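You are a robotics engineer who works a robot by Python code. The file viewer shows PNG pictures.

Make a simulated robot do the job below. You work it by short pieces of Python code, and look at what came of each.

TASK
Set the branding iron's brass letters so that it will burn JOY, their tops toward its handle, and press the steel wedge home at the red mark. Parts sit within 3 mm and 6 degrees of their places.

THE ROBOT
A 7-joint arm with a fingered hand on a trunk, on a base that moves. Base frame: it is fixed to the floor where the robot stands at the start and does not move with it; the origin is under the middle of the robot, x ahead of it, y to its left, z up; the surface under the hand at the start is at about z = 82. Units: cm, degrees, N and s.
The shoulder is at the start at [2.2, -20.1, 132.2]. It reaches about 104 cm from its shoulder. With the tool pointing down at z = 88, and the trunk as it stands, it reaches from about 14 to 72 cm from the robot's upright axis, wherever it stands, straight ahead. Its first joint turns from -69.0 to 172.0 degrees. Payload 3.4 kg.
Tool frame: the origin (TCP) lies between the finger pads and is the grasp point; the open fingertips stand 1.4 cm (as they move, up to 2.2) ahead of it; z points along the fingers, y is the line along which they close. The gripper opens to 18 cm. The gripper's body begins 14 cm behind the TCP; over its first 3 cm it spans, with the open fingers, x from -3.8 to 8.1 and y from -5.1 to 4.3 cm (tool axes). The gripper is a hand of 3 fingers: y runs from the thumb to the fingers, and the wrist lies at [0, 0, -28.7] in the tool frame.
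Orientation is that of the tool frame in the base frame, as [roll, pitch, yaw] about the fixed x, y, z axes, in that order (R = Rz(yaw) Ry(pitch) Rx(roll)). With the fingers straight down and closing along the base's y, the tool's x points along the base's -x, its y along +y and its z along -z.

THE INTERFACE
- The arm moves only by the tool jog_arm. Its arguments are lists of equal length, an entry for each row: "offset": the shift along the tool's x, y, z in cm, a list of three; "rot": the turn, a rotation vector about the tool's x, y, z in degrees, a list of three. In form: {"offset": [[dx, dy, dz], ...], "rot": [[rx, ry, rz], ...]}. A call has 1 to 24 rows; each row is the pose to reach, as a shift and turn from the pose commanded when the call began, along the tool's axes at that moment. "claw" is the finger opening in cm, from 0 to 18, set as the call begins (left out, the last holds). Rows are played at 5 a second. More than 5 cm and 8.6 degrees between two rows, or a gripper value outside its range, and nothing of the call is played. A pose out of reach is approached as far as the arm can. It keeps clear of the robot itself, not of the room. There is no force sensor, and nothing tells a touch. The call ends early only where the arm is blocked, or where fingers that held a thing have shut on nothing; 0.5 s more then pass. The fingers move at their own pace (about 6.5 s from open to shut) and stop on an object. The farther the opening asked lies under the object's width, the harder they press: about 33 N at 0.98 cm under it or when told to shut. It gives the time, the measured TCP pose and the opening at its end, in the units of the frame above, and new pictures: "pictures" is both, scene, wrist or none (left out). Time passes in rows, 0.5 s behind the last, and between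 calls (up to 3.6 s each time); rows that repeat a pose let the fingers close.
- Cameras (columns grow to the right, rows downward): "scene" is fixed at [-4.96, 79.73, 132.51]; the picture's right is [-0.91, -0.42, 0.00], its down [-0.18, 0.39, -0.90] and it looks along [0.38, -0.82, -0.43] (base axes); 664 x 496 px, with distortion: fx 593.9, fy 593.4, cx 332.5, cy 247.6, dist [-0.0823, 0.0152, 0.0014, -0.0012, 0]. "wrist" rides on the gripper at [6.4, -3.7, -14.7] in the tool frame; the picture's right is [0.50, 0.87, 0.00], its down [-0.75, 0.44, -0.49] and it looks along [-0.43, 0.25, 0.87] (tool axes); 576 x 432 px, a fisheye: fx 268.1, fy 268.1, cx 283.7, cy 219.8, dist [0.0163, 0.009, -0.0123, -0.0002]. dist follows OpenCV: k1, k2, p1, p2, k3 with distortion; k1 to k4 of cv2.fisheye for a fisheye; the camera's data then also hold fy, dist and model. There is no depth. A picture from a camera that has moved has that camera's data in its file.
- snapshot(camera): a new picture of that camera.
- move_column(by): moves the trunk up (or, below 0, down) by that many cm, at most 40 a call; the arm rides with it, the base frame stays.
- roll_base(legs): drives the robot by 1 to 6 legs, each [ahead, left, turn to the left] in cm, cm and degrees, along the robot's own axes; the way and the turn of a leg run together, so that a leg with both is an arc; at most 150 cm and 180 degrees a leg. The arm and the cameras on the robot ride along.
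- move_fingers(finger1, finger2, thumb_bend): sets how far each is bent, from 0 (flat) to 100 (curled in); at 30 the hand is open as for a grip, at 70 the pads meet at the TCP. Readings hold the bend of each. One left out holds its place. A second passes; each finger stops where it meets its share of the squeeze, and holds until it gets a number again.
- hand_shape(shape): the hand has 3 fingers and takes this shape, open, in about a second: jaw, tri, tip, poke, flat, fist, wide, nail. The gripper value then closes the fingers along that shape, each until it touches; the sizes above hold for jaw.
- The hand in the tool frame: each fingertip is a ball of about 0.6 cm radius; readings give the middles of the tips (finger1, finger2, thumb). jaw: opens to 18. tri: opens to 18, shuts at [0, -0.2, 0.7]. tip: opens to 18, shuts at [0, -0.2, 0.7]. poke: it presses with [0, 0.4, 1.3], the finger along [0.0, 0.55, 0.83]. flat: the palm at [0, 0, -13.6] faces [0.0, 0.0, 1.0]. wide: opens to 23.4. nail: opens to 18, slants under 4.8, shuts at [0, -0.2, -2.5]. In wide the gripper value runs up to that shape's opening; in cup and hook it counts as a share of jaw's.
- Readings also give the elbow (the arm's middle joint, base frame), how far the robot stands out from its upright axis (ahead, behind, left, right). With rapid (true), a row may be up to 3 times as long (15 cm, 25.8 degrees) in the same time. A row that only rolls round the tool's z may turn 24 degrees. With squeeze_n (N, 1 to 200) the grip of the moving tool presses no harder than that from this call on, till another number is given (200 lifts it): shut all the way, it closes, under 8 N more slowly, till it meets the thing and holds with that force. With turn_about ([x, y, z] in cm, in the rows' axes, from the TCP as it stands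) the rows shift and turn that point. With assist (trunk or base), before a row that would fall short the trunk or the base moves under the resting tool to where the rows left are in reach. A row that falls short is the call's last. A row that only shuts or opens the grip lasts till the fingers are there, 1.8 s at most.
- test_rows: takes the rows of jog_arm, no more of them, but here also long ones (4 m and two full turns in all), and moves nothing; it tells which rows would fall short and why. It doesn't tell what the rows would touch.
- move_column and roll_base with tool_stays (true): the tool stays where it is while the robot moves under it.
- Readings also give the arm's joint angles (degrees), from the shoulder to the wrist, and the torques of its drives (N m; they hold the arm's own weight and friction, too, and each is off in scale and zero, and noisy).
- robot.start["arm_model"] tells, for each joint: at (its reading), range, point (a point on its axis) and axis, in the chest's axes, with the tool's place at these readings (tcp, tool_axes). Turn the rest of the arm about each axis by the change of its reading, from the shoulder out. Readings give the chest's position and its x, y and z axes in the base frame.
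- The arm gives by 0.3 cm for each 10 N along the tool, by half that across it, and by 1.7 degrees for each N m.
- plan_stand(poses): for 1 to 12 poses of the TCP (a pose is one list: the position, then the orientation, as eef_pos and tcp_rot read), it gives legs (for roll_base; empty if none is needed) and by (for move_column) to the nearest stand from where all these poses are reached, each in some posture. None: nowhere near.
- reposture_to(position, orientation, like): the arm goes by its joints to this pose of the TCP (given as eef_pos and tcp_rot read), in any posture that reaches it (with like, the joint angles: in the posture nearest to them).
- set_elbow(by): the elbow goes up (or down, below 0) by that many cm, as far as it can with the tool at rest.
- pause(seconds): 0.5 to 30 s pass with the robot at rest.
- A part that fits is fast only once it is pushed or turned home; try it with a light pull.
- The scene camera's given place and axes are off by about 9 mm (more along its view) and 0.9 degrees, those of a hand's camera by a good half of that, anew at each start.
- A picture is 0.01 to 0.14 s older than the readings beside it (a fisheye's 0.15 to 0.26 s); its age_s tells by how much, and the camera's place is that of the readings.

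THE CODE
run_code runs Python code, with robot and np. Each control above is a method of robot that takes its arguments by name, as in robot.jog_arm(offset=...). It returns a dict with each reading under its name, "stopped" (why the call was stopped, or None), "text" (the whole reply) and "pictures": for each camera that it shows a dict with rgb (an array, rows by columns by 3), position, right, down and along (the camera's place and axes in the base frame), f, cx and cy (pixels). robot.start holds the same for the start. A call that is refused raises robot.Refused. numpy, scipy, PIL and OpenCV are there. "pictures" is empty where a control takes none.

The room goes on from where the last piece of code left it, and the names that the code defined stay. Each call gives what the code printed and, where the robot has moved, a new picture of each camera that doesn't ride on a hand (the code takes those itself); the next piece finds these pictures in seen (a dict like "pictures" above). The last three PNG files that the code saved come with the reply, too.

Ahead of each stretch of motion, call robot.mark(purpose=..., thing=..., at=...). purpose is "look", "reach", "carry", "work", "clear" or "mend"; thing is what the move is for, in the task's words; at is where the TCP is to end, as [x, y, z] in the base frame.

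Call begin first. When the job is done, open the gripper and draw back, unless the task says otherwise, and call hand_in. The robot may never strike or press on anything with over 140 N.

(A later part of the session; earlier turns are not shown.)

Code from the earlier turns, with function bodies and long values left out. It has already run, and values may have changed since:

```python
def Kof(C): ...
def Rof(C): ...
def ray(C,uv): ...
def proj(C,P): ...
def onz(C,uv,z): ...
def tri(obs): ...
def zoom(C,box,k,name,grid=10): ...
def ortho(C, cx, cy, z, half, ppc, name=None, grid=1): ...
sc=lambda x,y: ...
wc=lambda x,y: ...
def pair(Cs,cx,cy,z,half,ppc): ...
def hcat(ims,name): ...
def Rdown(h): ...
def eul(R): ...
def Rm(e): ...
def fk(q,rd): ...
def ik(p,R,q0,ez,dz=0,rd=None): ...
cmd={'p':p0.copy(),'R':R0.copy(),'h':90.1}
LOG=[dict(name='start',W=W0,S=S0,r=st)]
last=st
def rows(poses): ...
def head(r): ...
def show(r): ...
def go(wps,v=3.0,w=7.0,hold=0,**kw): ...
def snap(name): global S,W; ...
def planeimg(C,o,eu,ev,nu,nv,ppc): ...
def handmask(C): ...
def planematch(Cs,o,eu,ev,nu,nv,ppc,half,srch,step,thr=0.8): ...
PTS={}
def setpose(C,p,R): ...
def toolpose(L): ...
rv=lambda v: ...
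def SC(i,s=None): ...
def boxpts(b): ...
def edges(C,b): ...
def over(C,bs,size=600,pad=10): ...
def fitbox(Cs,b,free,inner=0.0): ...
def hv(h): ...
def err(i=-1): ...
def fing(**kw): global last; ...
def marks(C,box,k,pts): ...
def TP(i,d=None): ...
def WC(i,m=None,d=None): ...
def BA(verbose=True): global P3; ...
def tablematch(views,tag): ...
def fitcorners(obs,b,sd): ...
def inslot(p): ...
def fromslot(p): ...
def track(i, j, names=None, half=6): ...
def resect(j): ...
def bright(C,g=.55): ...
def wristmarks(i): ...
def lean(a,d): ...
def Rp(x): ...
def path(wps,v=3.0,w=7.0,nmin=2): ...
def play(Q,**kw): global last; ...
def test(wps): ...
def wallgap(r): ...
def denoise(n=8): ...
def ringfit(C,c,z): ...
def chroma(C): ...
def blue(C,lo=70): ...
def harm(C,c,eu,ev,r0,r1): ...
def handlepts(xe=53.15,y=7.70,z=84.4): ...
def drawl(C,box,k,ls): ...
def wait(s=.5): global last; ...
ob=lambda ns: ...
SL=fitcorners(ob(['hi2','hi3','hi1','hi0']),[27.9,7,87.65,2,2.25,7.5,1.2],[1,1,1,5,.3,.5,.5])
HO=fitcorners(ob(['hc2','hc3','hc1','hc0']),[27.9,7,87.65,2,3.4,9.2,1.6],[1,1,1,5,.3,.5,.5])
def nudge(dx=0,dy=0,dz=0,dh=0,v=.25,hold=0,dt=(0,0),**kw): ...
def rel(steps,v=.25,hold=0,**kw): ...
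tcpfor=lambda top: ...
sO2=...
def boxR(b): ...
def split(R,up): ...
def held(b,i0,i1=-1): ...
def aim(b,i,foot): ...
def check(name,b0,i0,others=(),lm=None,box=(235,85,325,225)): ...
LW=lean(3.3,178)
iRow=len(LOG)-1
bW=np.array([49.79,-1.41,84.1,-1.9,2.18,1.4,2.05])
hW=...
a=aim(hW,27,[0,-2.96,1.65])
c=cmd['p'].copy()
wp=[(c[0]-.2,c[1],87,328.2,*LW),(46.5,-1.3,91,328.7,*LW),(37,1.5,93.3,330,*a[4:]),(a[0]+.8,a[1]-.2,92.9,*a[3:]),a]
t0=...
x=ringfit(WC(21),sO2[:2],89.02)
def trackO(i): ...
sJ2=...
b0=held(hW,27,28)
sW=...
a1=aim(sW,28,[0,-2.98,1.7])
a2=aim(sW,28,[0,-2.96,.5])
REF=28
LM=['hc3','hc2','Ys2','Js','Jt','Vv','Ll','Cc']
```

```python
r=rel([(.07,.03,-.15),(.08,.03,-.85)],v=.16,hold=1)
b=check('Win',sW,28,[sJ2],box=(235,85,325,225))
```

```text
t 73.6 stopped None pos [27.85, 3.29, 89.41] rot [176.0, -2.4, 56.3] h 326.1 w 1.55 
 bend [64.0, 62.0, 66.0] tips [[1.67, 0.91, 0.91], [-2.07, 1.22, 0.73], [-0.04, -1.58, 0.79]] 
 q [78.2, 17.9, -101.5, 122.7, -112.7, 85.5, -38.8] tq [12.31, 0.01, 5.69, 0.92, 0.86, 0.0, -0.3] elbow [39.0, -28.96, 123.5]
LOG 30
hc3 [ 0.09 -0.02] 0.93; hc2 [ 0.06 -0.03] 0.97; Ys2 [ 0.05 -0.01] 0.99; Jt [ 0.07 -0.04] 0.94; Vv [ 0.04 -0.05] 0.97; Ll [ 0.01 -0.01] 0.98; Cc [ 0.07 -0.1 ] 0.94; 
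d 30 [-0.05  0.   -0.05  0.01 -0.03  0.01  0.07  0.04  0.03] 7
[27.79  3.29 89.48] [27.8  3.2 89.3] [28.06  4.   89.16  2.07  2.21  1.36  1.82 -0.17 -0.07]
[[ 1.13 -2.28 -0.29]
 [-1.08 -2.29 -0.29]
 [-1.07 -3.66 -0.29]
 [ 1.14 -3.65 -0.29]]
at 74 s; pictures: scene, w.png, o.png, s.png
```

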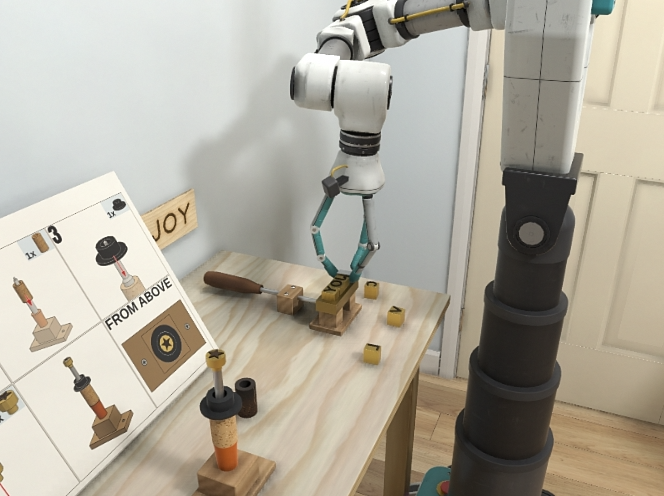

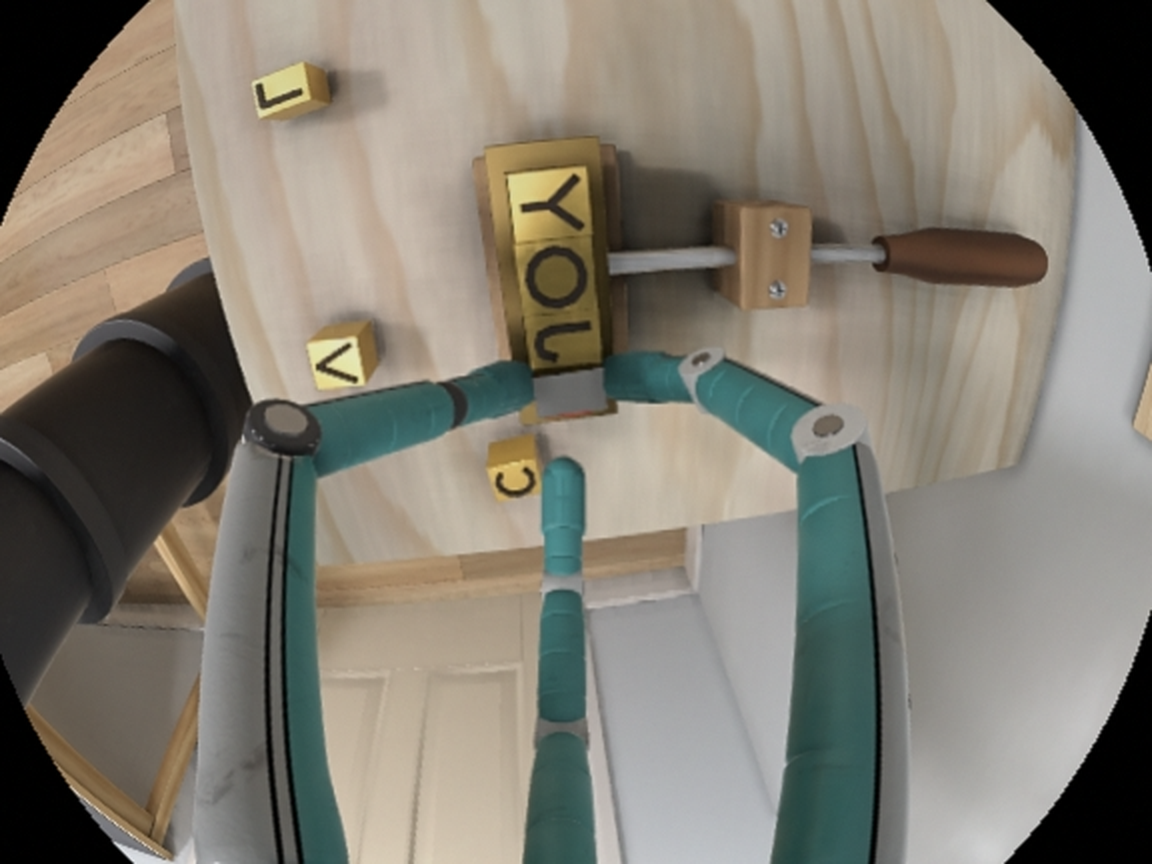

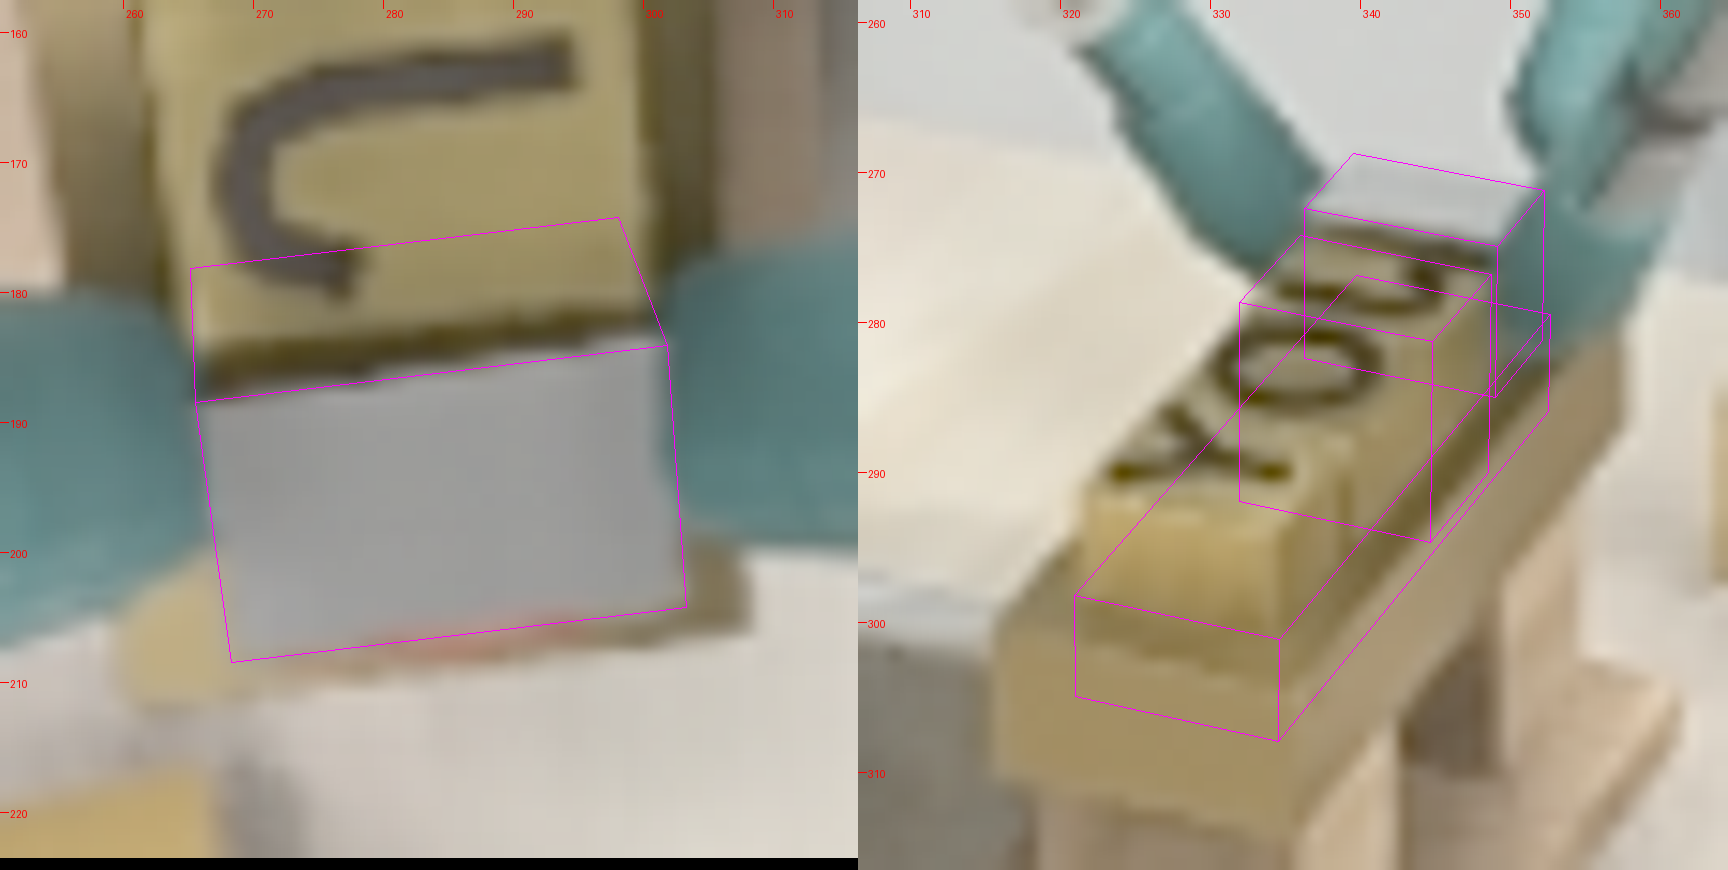

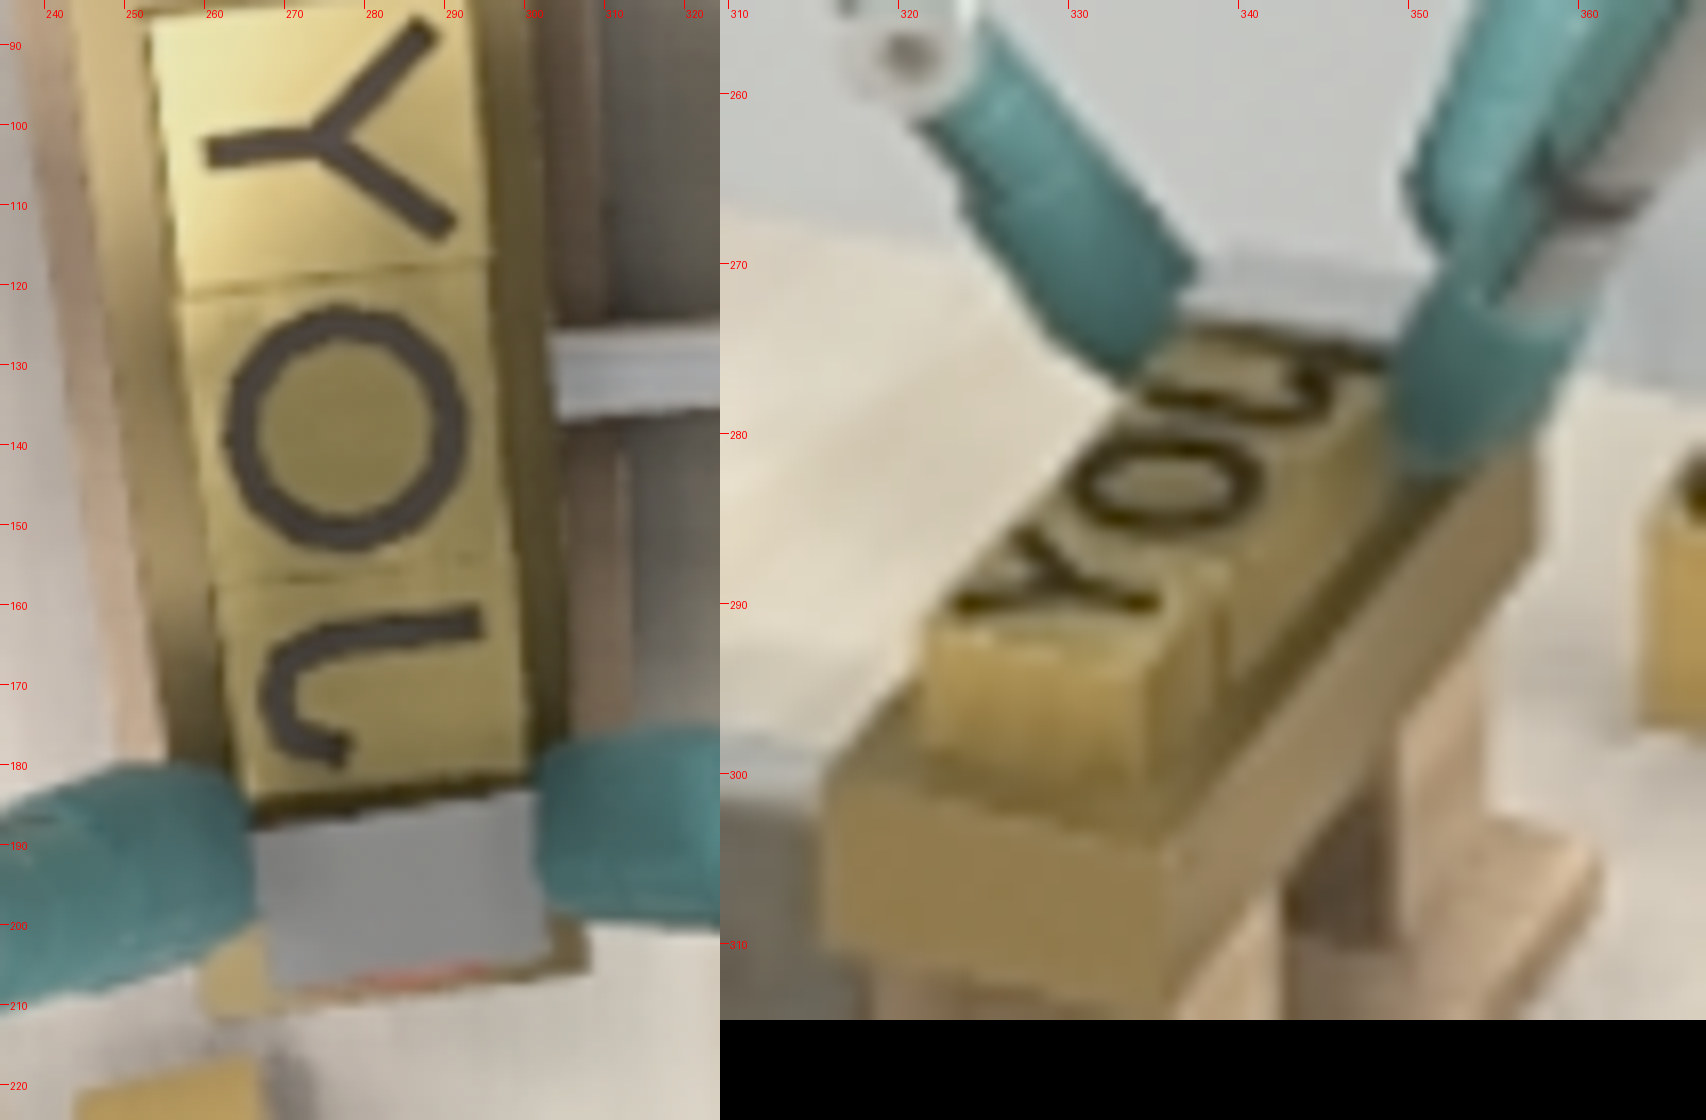

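```python
r=rel([(0,.03,-.22)],v=.12)
r=fing(finger1=62.5,thumb_bend=62.5)
b=check('Wrel',sW,28,[sJ2],box=(235,85,325,225))
```

```text
t 74.3 stopped None pos [27.71, 3.15, 89.18] rot [176.1, -2.3, 56.2] h 326.0 w 1.55 
 bend [64.0, 62.0, 66.0] tips [[1.67, 0.91, 0.91], [-2.07, 1.22, 0.73], [-0.04, -1.58, 0.79]] 
 q [78.1, 18.0, -101.6, 122.6, -112.8, 85.3, -38.9] tq [12.4, -0.5, 5.83, 0.61, 0.32, 0.05, -0.28] elbow [38.97, -29.0, 123.68]
t 75.3 stopped None pos [27.76, 3.16, 89.17] rot [176.0, -2.4, 56.2] h 326.0 w 2.64 
 bend [63.0, 62.0, 62.0] tips [[2.0, 1.08, 0.86], [-2.07, 1.22, 0.73], [0.06, -2.52, 0.83]] 
 q [78.1, 18.0, -101.6, 122.5, -112.9, 85.3, -38.9] tq [12.5, -1.25, 5.54, 1.42, 1.06, -0.03, -0.24] elbow [38.61, -28.84, 123.49]
LOG 31
hc3 [-0.05 -0.08] 0.91; hc2 [-0.09 -0.09] 0.98; Ys2 [-0.1  -0.06] 0.99; Jt [-0.08 -0.06] 0.92; Ll [-0.1  -0.07] 0.98; Cc [-0.09 -0.09] 0.96; 
d 31 [ 0.04  0.04  0.01  0.01 -0.01 -0.01 -0.04  0.16 -0.01] 6
[27.85  3.25 89.25] [27.8   3.23 89.08] [28.11  3.96 88.93  1.99  2.21  1.36  1.82 -0.11 -0.02]
[[ 1.18 -2.32 -0.52]
 [-1.03 -2.33 -0.52]
 [-1.02 -3.7  -0.52]
 [ 1.19 -3.69 -0.52]]
at 75 s; pictures: scene, w.png, o.png, s.png
```

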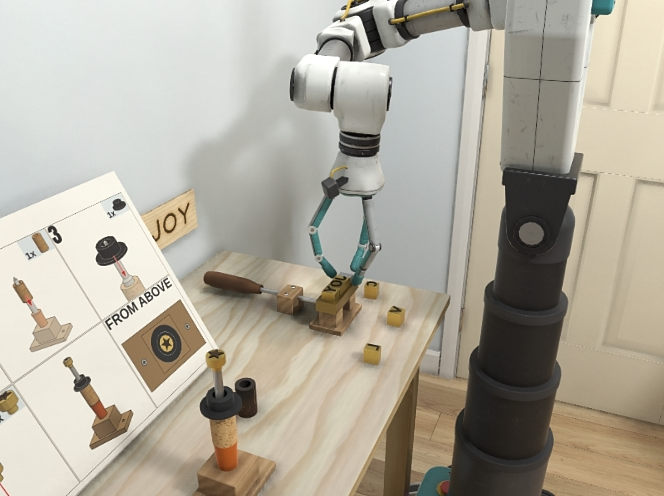

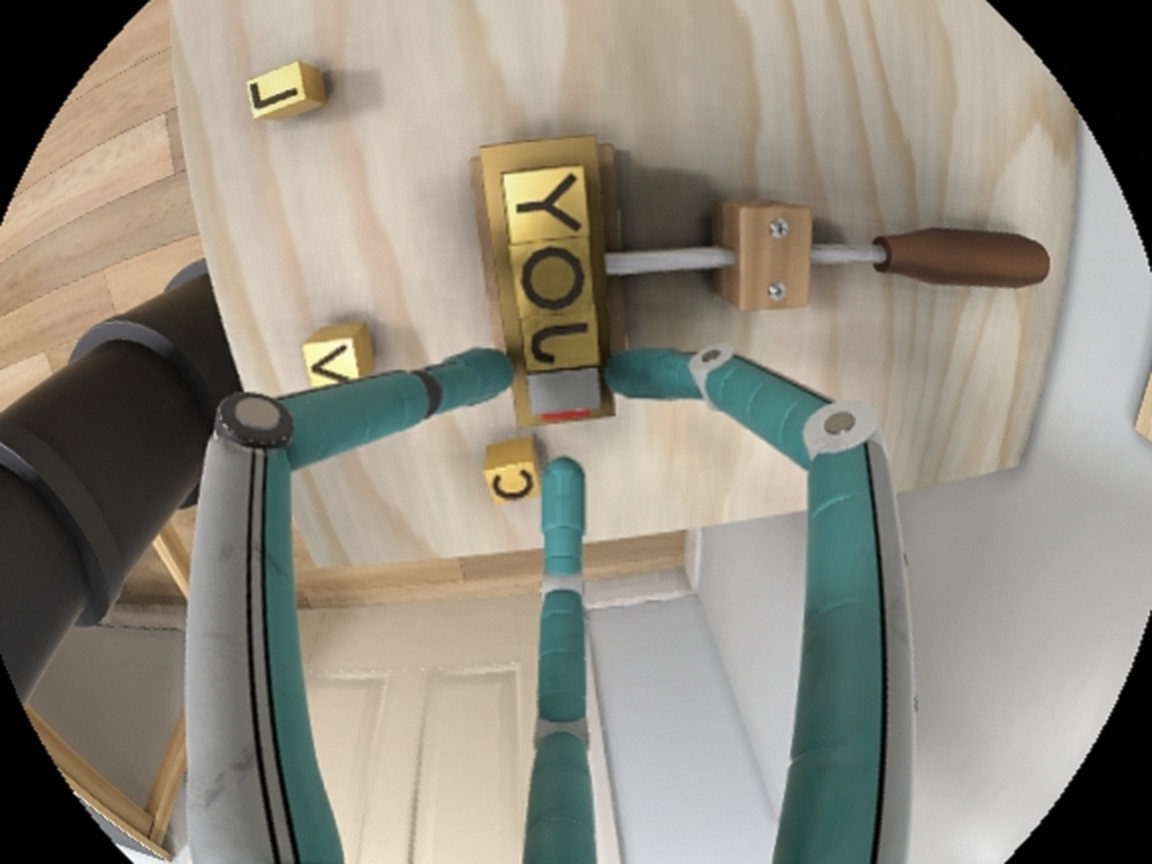

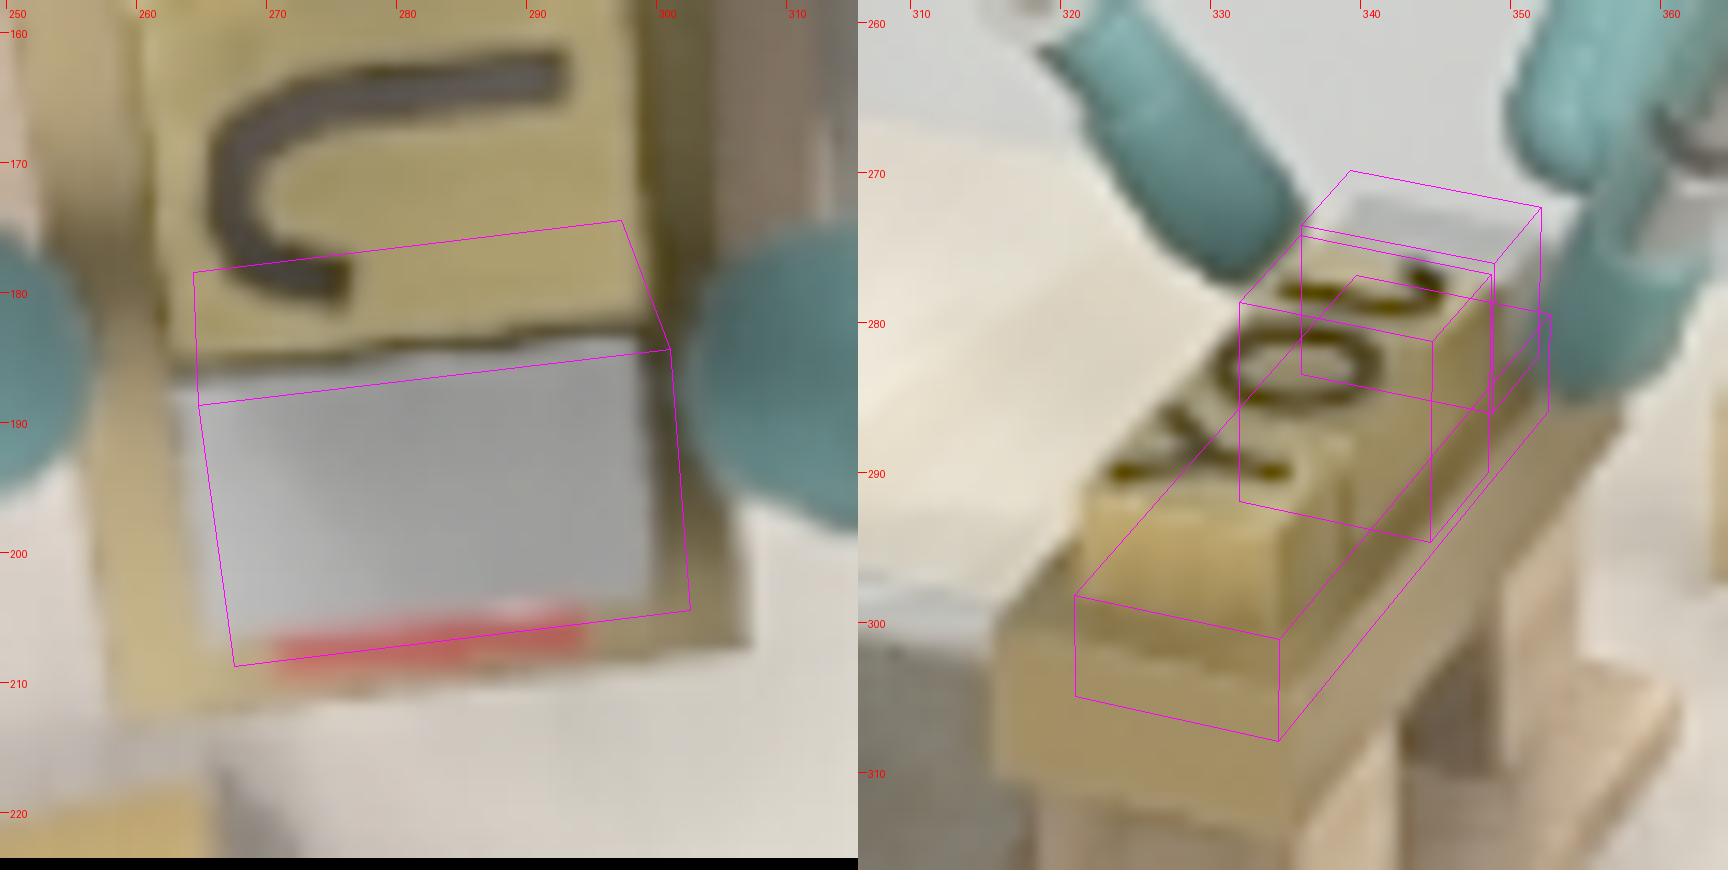

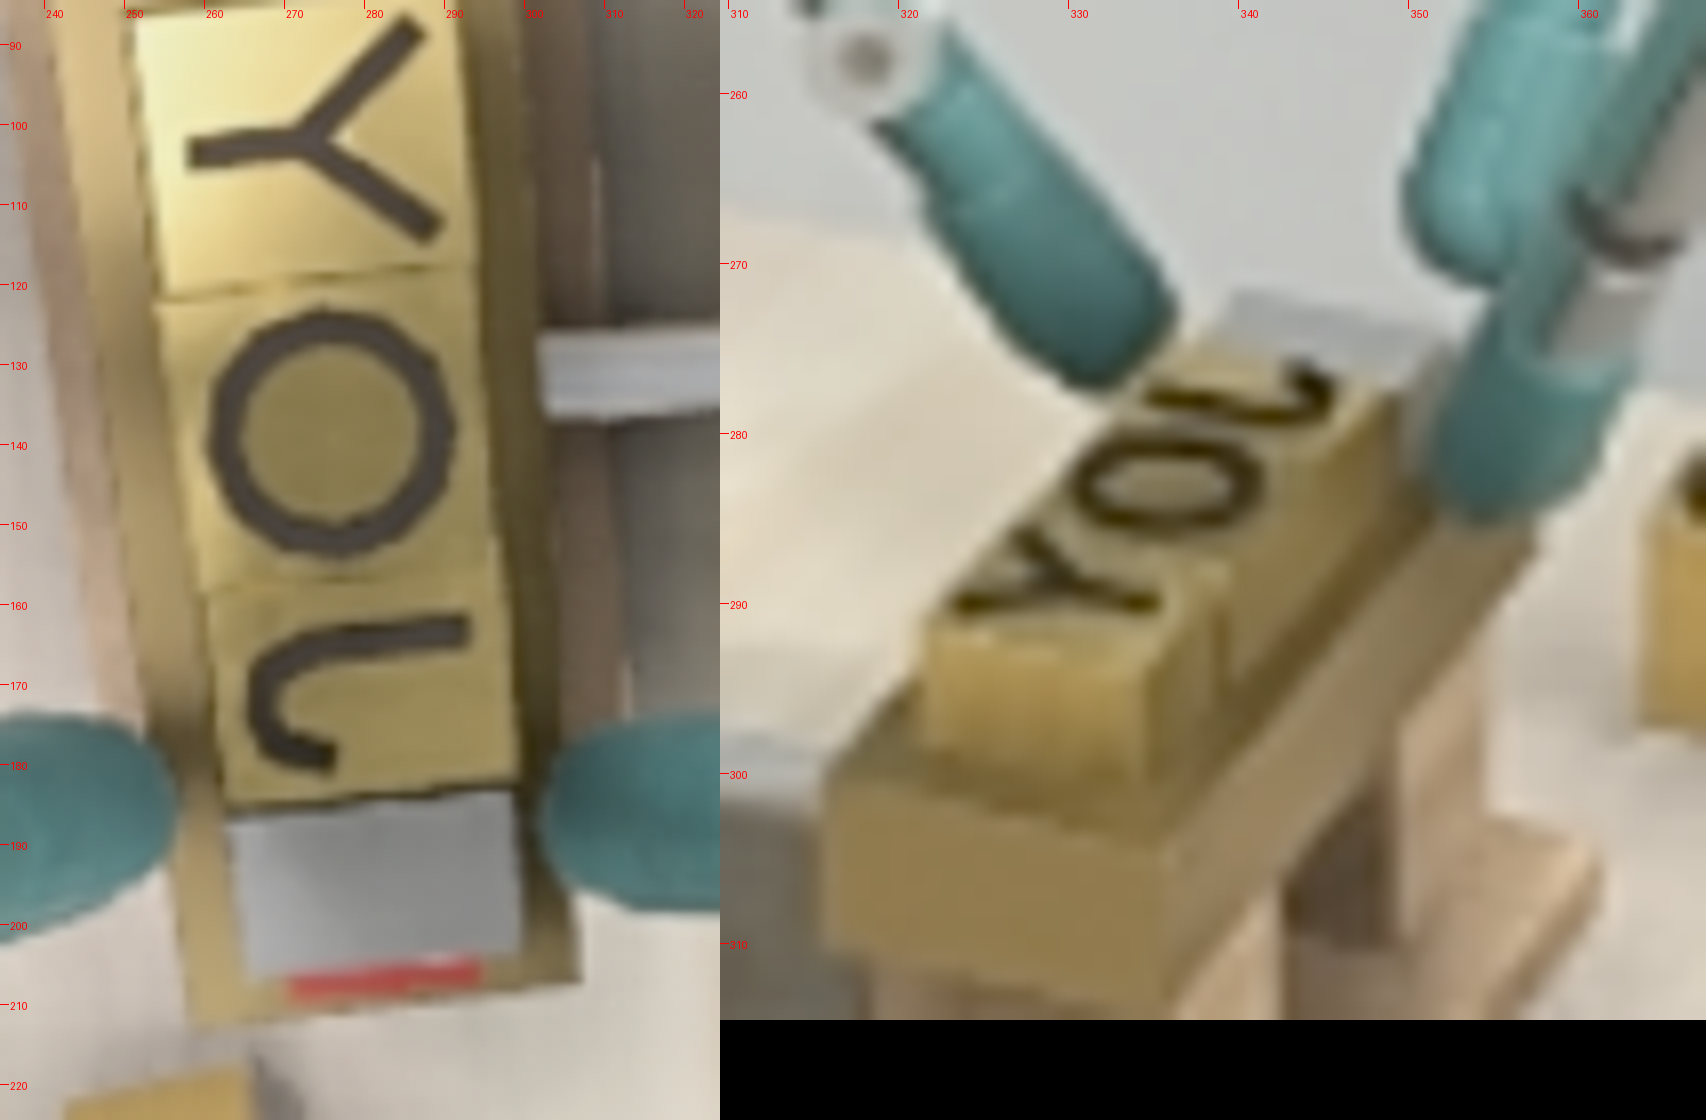

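```python
w1=fitcorners([(WC(31),{0:(298.5,183.3),1:(262.8,187.3),2:(265.5,207.3),3:(299.8,203.3)}),(SC(31),{3:(339.3,271.3),2:(352.5,274.3)})],[28,4,88.6,1.75,2.2,1.37,2.05,0,0],[1,1,1,5,.02,.05,.03,2,2]);print(w1,inslot(w1))
top=fromslot([0,-3.37,w1[2]-SL[2]+1.4]);off=np.array([.03,.07,.15])
robot.mark(purpose='work',thing='steel wedge',at=[float(x) for x in (top-[0,0,.3]).round(1)])
c=cmd['p'].copy();g=top-off
r=go([(c[0]+.05,c[1]+.1,90.5,327.5,*(cmd['t']*.7))],v=.7)
r=go([(g[0],g[1],90.6,331.75,0,0)],v=.2,w=1.2,claw=0)
snap('prepress');denoise(4);i=len(LOG)-1;track(REF,i,LM);resect(i);p,R=TP(i);print(p,cmd['p'],[inslot(p+R@np.array(t)) for t in last['fingertips']])
hcat([zoom(bright(LOG[-1]['W'],.7),(235,105,325,235),8,None),zoom(bright(LOG[-1]['S'],.7),(310,240,375,305),16,None)],'s.png')
```

```text
res [ 0.  -0.   0.   0.   0.1 -0.1  0.2 -0.1  0.8  0.1  0.2 -0.3]
[27.99  3.95 88.66  1.86  2.2   1.37  2.05  0.04 -0.62] [-0.05 -3.02  1.03]
t 76.7 stopped None pos [27.95, 3.39, 90.56] rot [176.9, -1.5, 57.5] h 327.4 w 2.74 
 bend [62.0, 62.0, 62.0] tips [[2.09, 1.27, 0.82], [-2.07, 1.22, 0.73], [0.06, -2.52, 0.83]] 
 q [79.2, 17.9, -100.3, 122.2, -109.8, 85.8, -41.0] tq [12.89, -1.11, 6.03, 0.93, 1.16, 0.12, -0.3] elbow [39.13, -29.03, 124.36]
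t 78.4 stopped None pos [28.18, 3.62, 90.7] rot [179.9, -0.3, 61.7] h 331.7 w 0.0 
 bend [70.0, 70.0, 70.0] tips [[0.46, 0.35, 0.77], [-0.53, 0.42, 0.75], [0.03, -0.4, 0.81]] 
 q [79.2, 19.2, -99.8, 120.0, -106.4, 83.8, -49.1] tq [12.47, -0.12, 6.07, 1.08, 1.16, -0.2, -0.31] elbow [38.73, -29.72, 124.28]
LOG 32
hc3 [ 0.05 -0.04] 0.85; hc2 [0.2  0.01] 0.92; Ys2 [-0.01 -0.04] 0.96; Jt [ 0.02 -0.07] 0.96; Vv [ 0.01 -0.08] 0.97; Ll [-0.03 -0.04] 0.97; Cc [ 0.03 -0.1 ] 0.97; 
d 32 [-0.02  0.01 -0.07 -0.01 -0.   -0.01  0.06  0.05  0.04] 7
[28.09  3.63 90.72] [28.01  3.53 90.6 ] [array([ 0.58, -3.11,  2.32]), array([ 0.15, -4.  ,  2.34]), array([-0.28, -3.1 ,  2.28])]
at 78 s; pictures: scene, w.png, s.png
```

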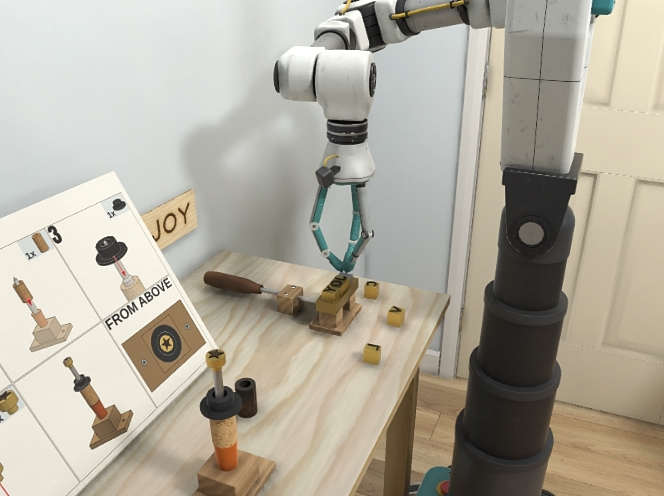

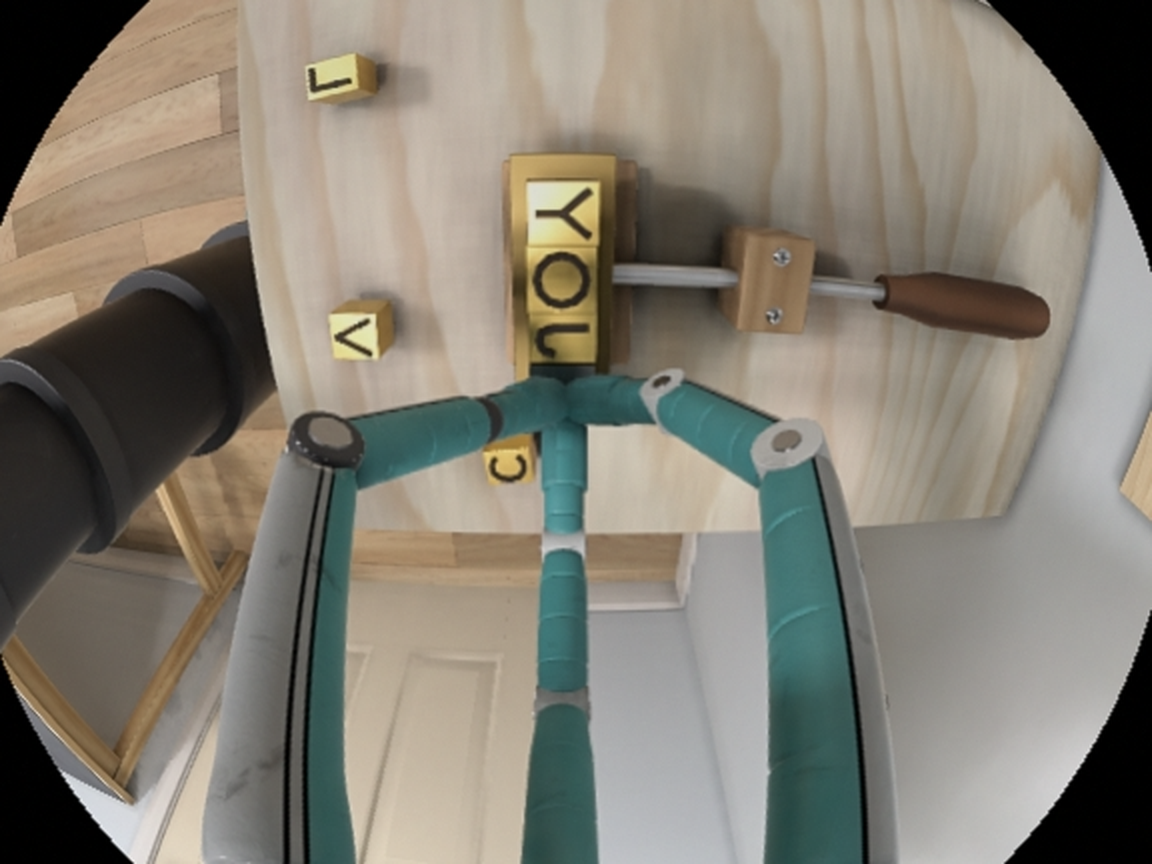

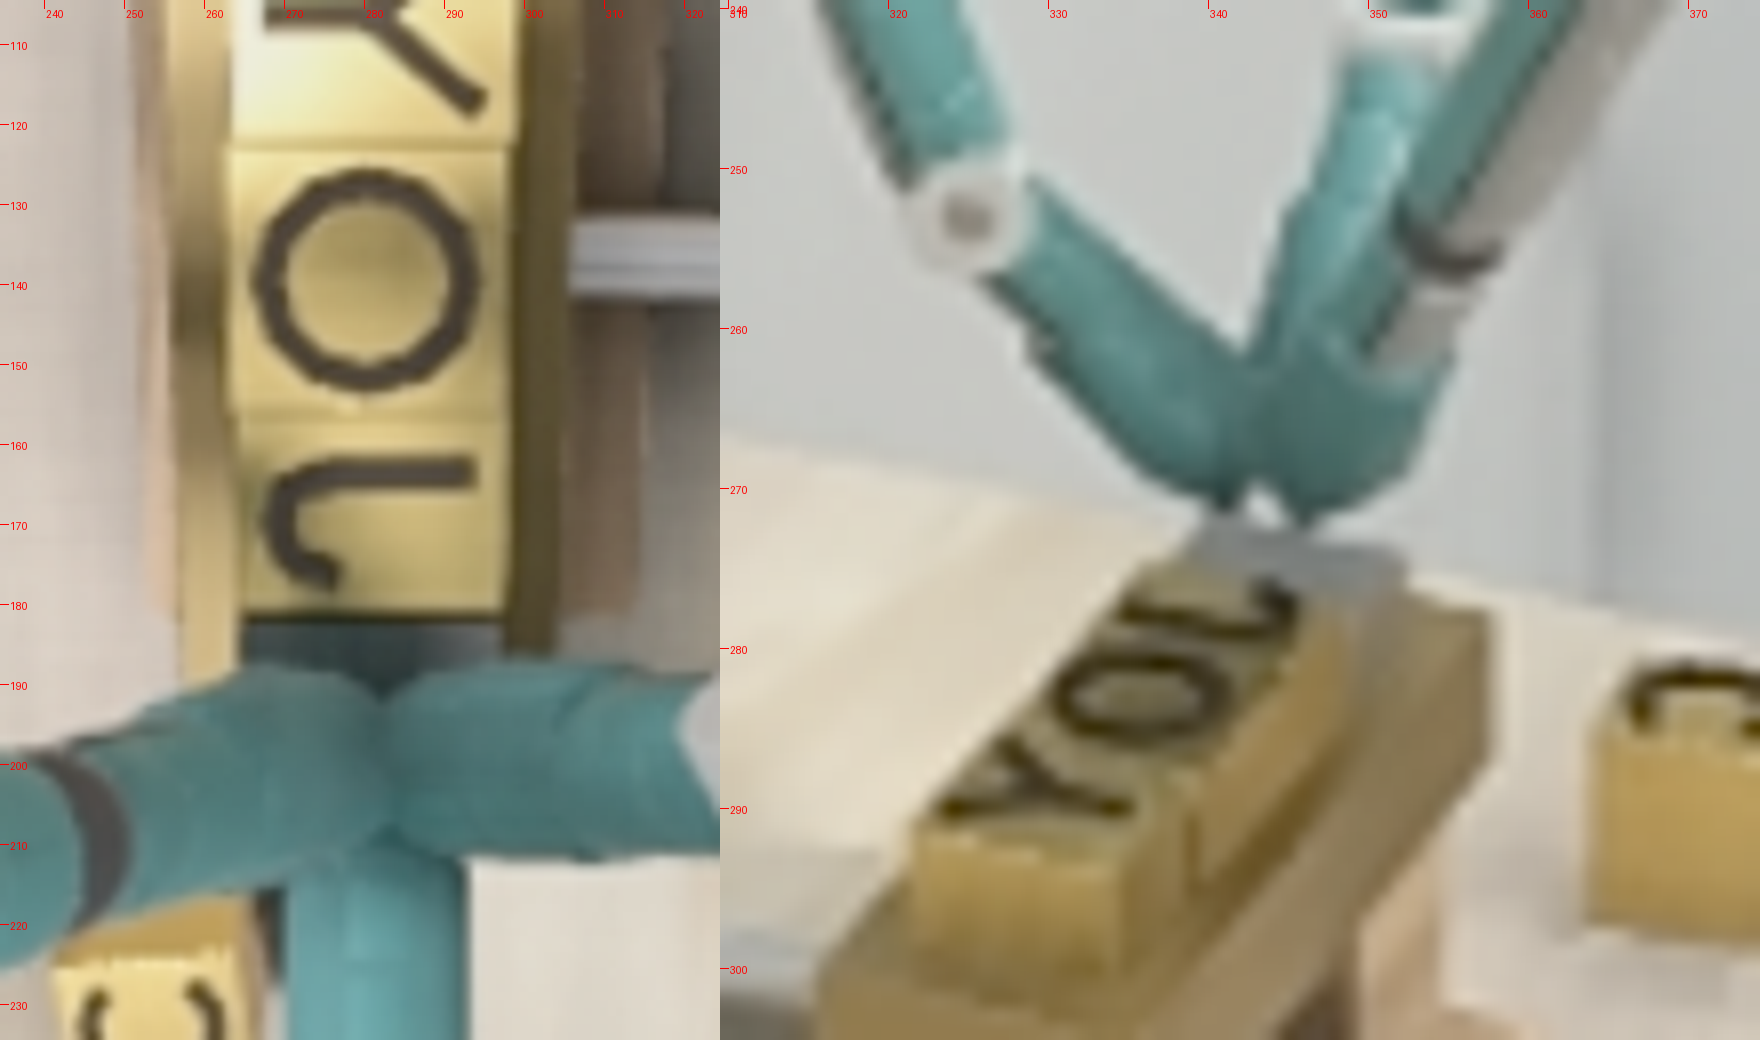

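```python
tq0=np.array([12.4,-0.3,5.9,1.05,1.0,-0.1,-0.28])
def force(r):
    q=np.array(r['joint angles'],float);J=np.array([(fk(q+.01*np.eye(7)[k],r)[0]-fk(q,r)[0])/np.radians(.01)/100 for k in range(7)])
    return -np.linalg.lstsq(J,np.array(r['joint torques'])-tq0,rcond=None)[0]
def look(name):
    snap(name);denoise(4);i=len(LOG)-1;track(REF,i,LM);resect(i);p,R=TP(i);print(p,cmd['p'],[inslot(p+R@np.array(t)) for t in last['fingertips']],'F',force(last))
    hcat([zoom(bright(LOG[-1]['W'],.7),(235,105,325,235),8,None),zoom(bright(LOG[-1]['S'],.7),(310,240,375,305),16,None)],'s.png')
r=rel([(-.1,.15,-.25),(-.1,.15,-1.05)],v=.16,hold=1)
look('press1')
```

```text
t 81.0 stopped None pos [27.93, 3.76, 90.04] rot [179.8, -0.4, 61.7] h 331.7 w 0.0 
 bend [70.0, 70.0, 70.0] tips [[0.33, 0.34, 0.73], [-0.53, 0.42, 0.75], [0.01, -0.46, 0.67]] 
 q [78.5, 19.1, -100.4, 119.7, -107.5, 83.3, -49.1] tq [11.31, 0.0, 3.99, 0.79, 0.76, 0.02, -0.29] elbow [38.67, -29.42, 123.64]
LOG 33
hc3 [0.13 0.05] 0.87; hc2 [0.21 0.09] 0.91; Ys2 [0.05 0.02] 0.96; Jt [ 0.07 -0.01] 0.93; Vv [ 0.03 -0.02] 0.96; Ll [0.02 0.04] 0.96; Cc [ 0.07 -0.07] 0.98; 
d 33 [-0.05 -0.03 -0.11  0.   -0.01  0.02  0.08 -0.03  0.  ] 7
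[27.98  3.78 89.92] [27.91  3.67 89.55] [array([ 0.41, -3.07,  1.57]), array([ 0.05, -3.85,  1.54]), array([-0.44, -2.95,  1.63])] F [0.31 0.79 4.53]
at 81 s; pictures: scene, w.png, s.png
```

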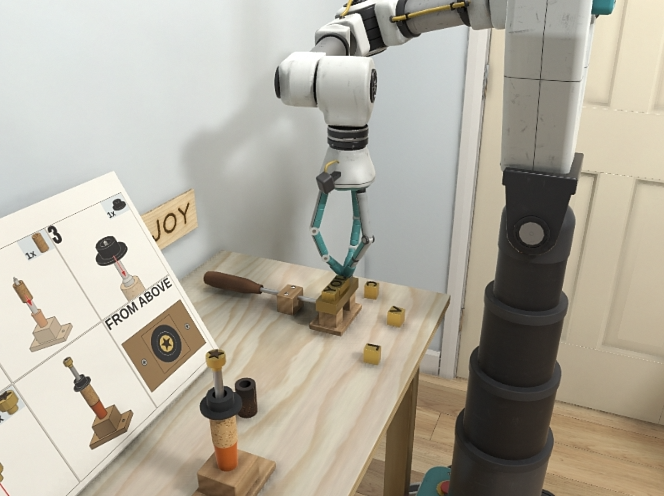

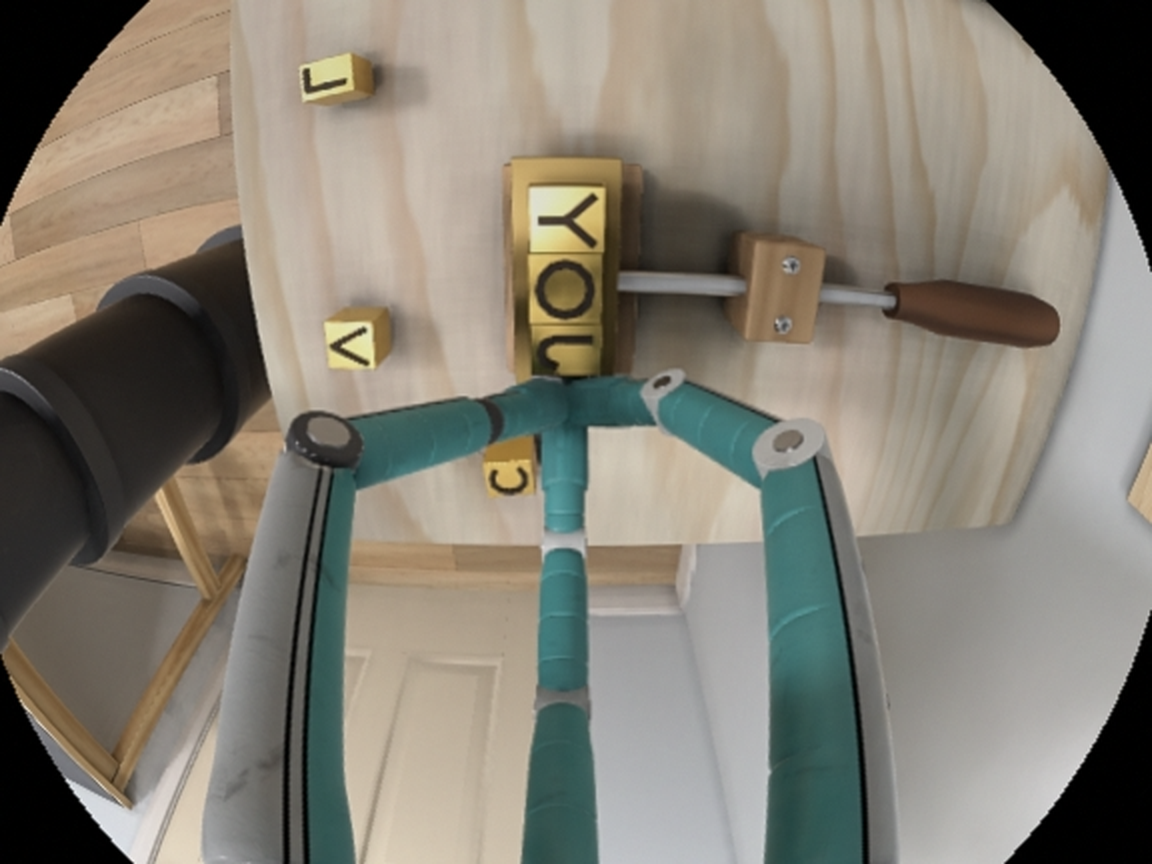

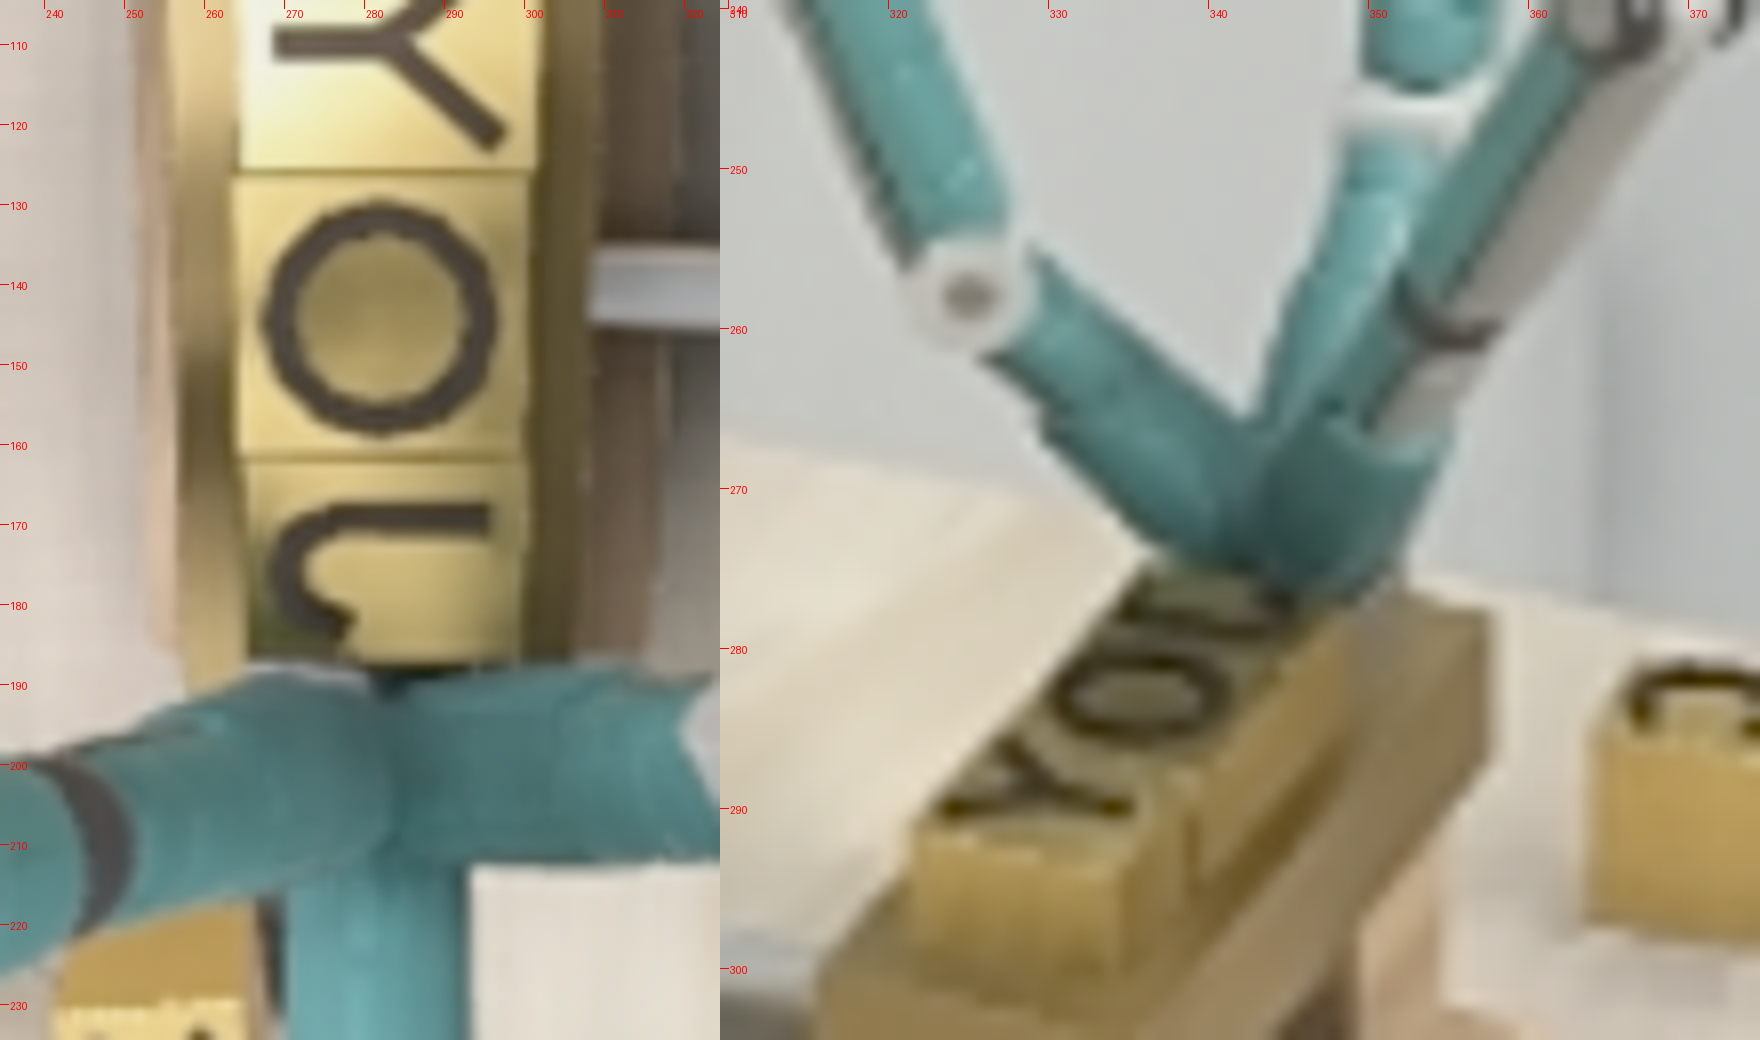

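```python
r=rel([(0,0,-.9)],v=.15,hold=1)
look('press2')
```

```text
!! t: 83.2
eef_pos: [28.0, 3.92, 89.83]
tcp_rot: [179.8, 0.0, 61.6]
grip_width: 0.0
shape: jaw
bend: [70.0, 70.0, 71.0]
fingertips: [[0.43, 0.48, 0.52], [-0.5, 0.37, 0.72], [-0.01, -0.29, 0.66]]
joint angles: [78.4, 18.6, -100.5, 119.1, -107.3, 83.5, -49.2]
joint torques: [7.34, -0.42, -0.14, -1.25, -1.22, -0.71, -0.3]
elbow: [38.85, -29.36, 123.71]
joints allow a turn about the tool's z of: [240.0, -130.0]
trunk travel left (down, up): [-42.7, 11.5]
robot x, y, heading: [-0.21, -0.09, 0.1]
stands out: [46.1, 25.6, 23.9, 36.5]
chest position: [0.32, -0.41, 132.08]
chest axes: [[1.0, 0.0, -0.0092], [0.0, 1.0, 0.0031], [0.0092, -0.0031, 1.0]]
t 83.2 stopped None pos [28.0, 3.92, 89.83] rot [179.8, 0.0, 61.6] h 331.6 w 0.0 
 bend [70.0, 70.0, 71.0] tips [[0.43, 0.48, 0.52], [-0.5, 0.37, 0.72], [-0.01, -0.29, 0.66]] 
 q [78.4, 18.6, -100.5, 119.1, -107.3, 83.5, -49.2] tq [7.34, -0.42, -0.14, -1.25, -1.22, -0.71, -0.3] elbow [38.85, -29.36, 123.71]
LOG 34
hc3 [0.11 0.08] 0.87; hc2 [0.19 0.14] 0.93; Ys2 [0.04 0.04] 0.97; Jt [0.05 0.02] 0.94; Vv [ 0.03 -0.  ] 0.96; Ll [0.02 0.07] 0.97; Cc [ 0.05 -0.06] 0.99; 
d 34 [-0.04 -0.06 -0.12  0.02 -0.    0.02  0.08 -0.04  0.  ] 7
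[27.95  3.83 89.82] [27.91  3.67 88.65] [array([ 0.55, -3.  ,  1.68]), array([-0.01, -3.75,  1.48]), array([-0.34, -3.  ,  1.54])] F [-0.61 -2.8  22.05]
at 83 s; pictures: scene, w.png, s.png
```

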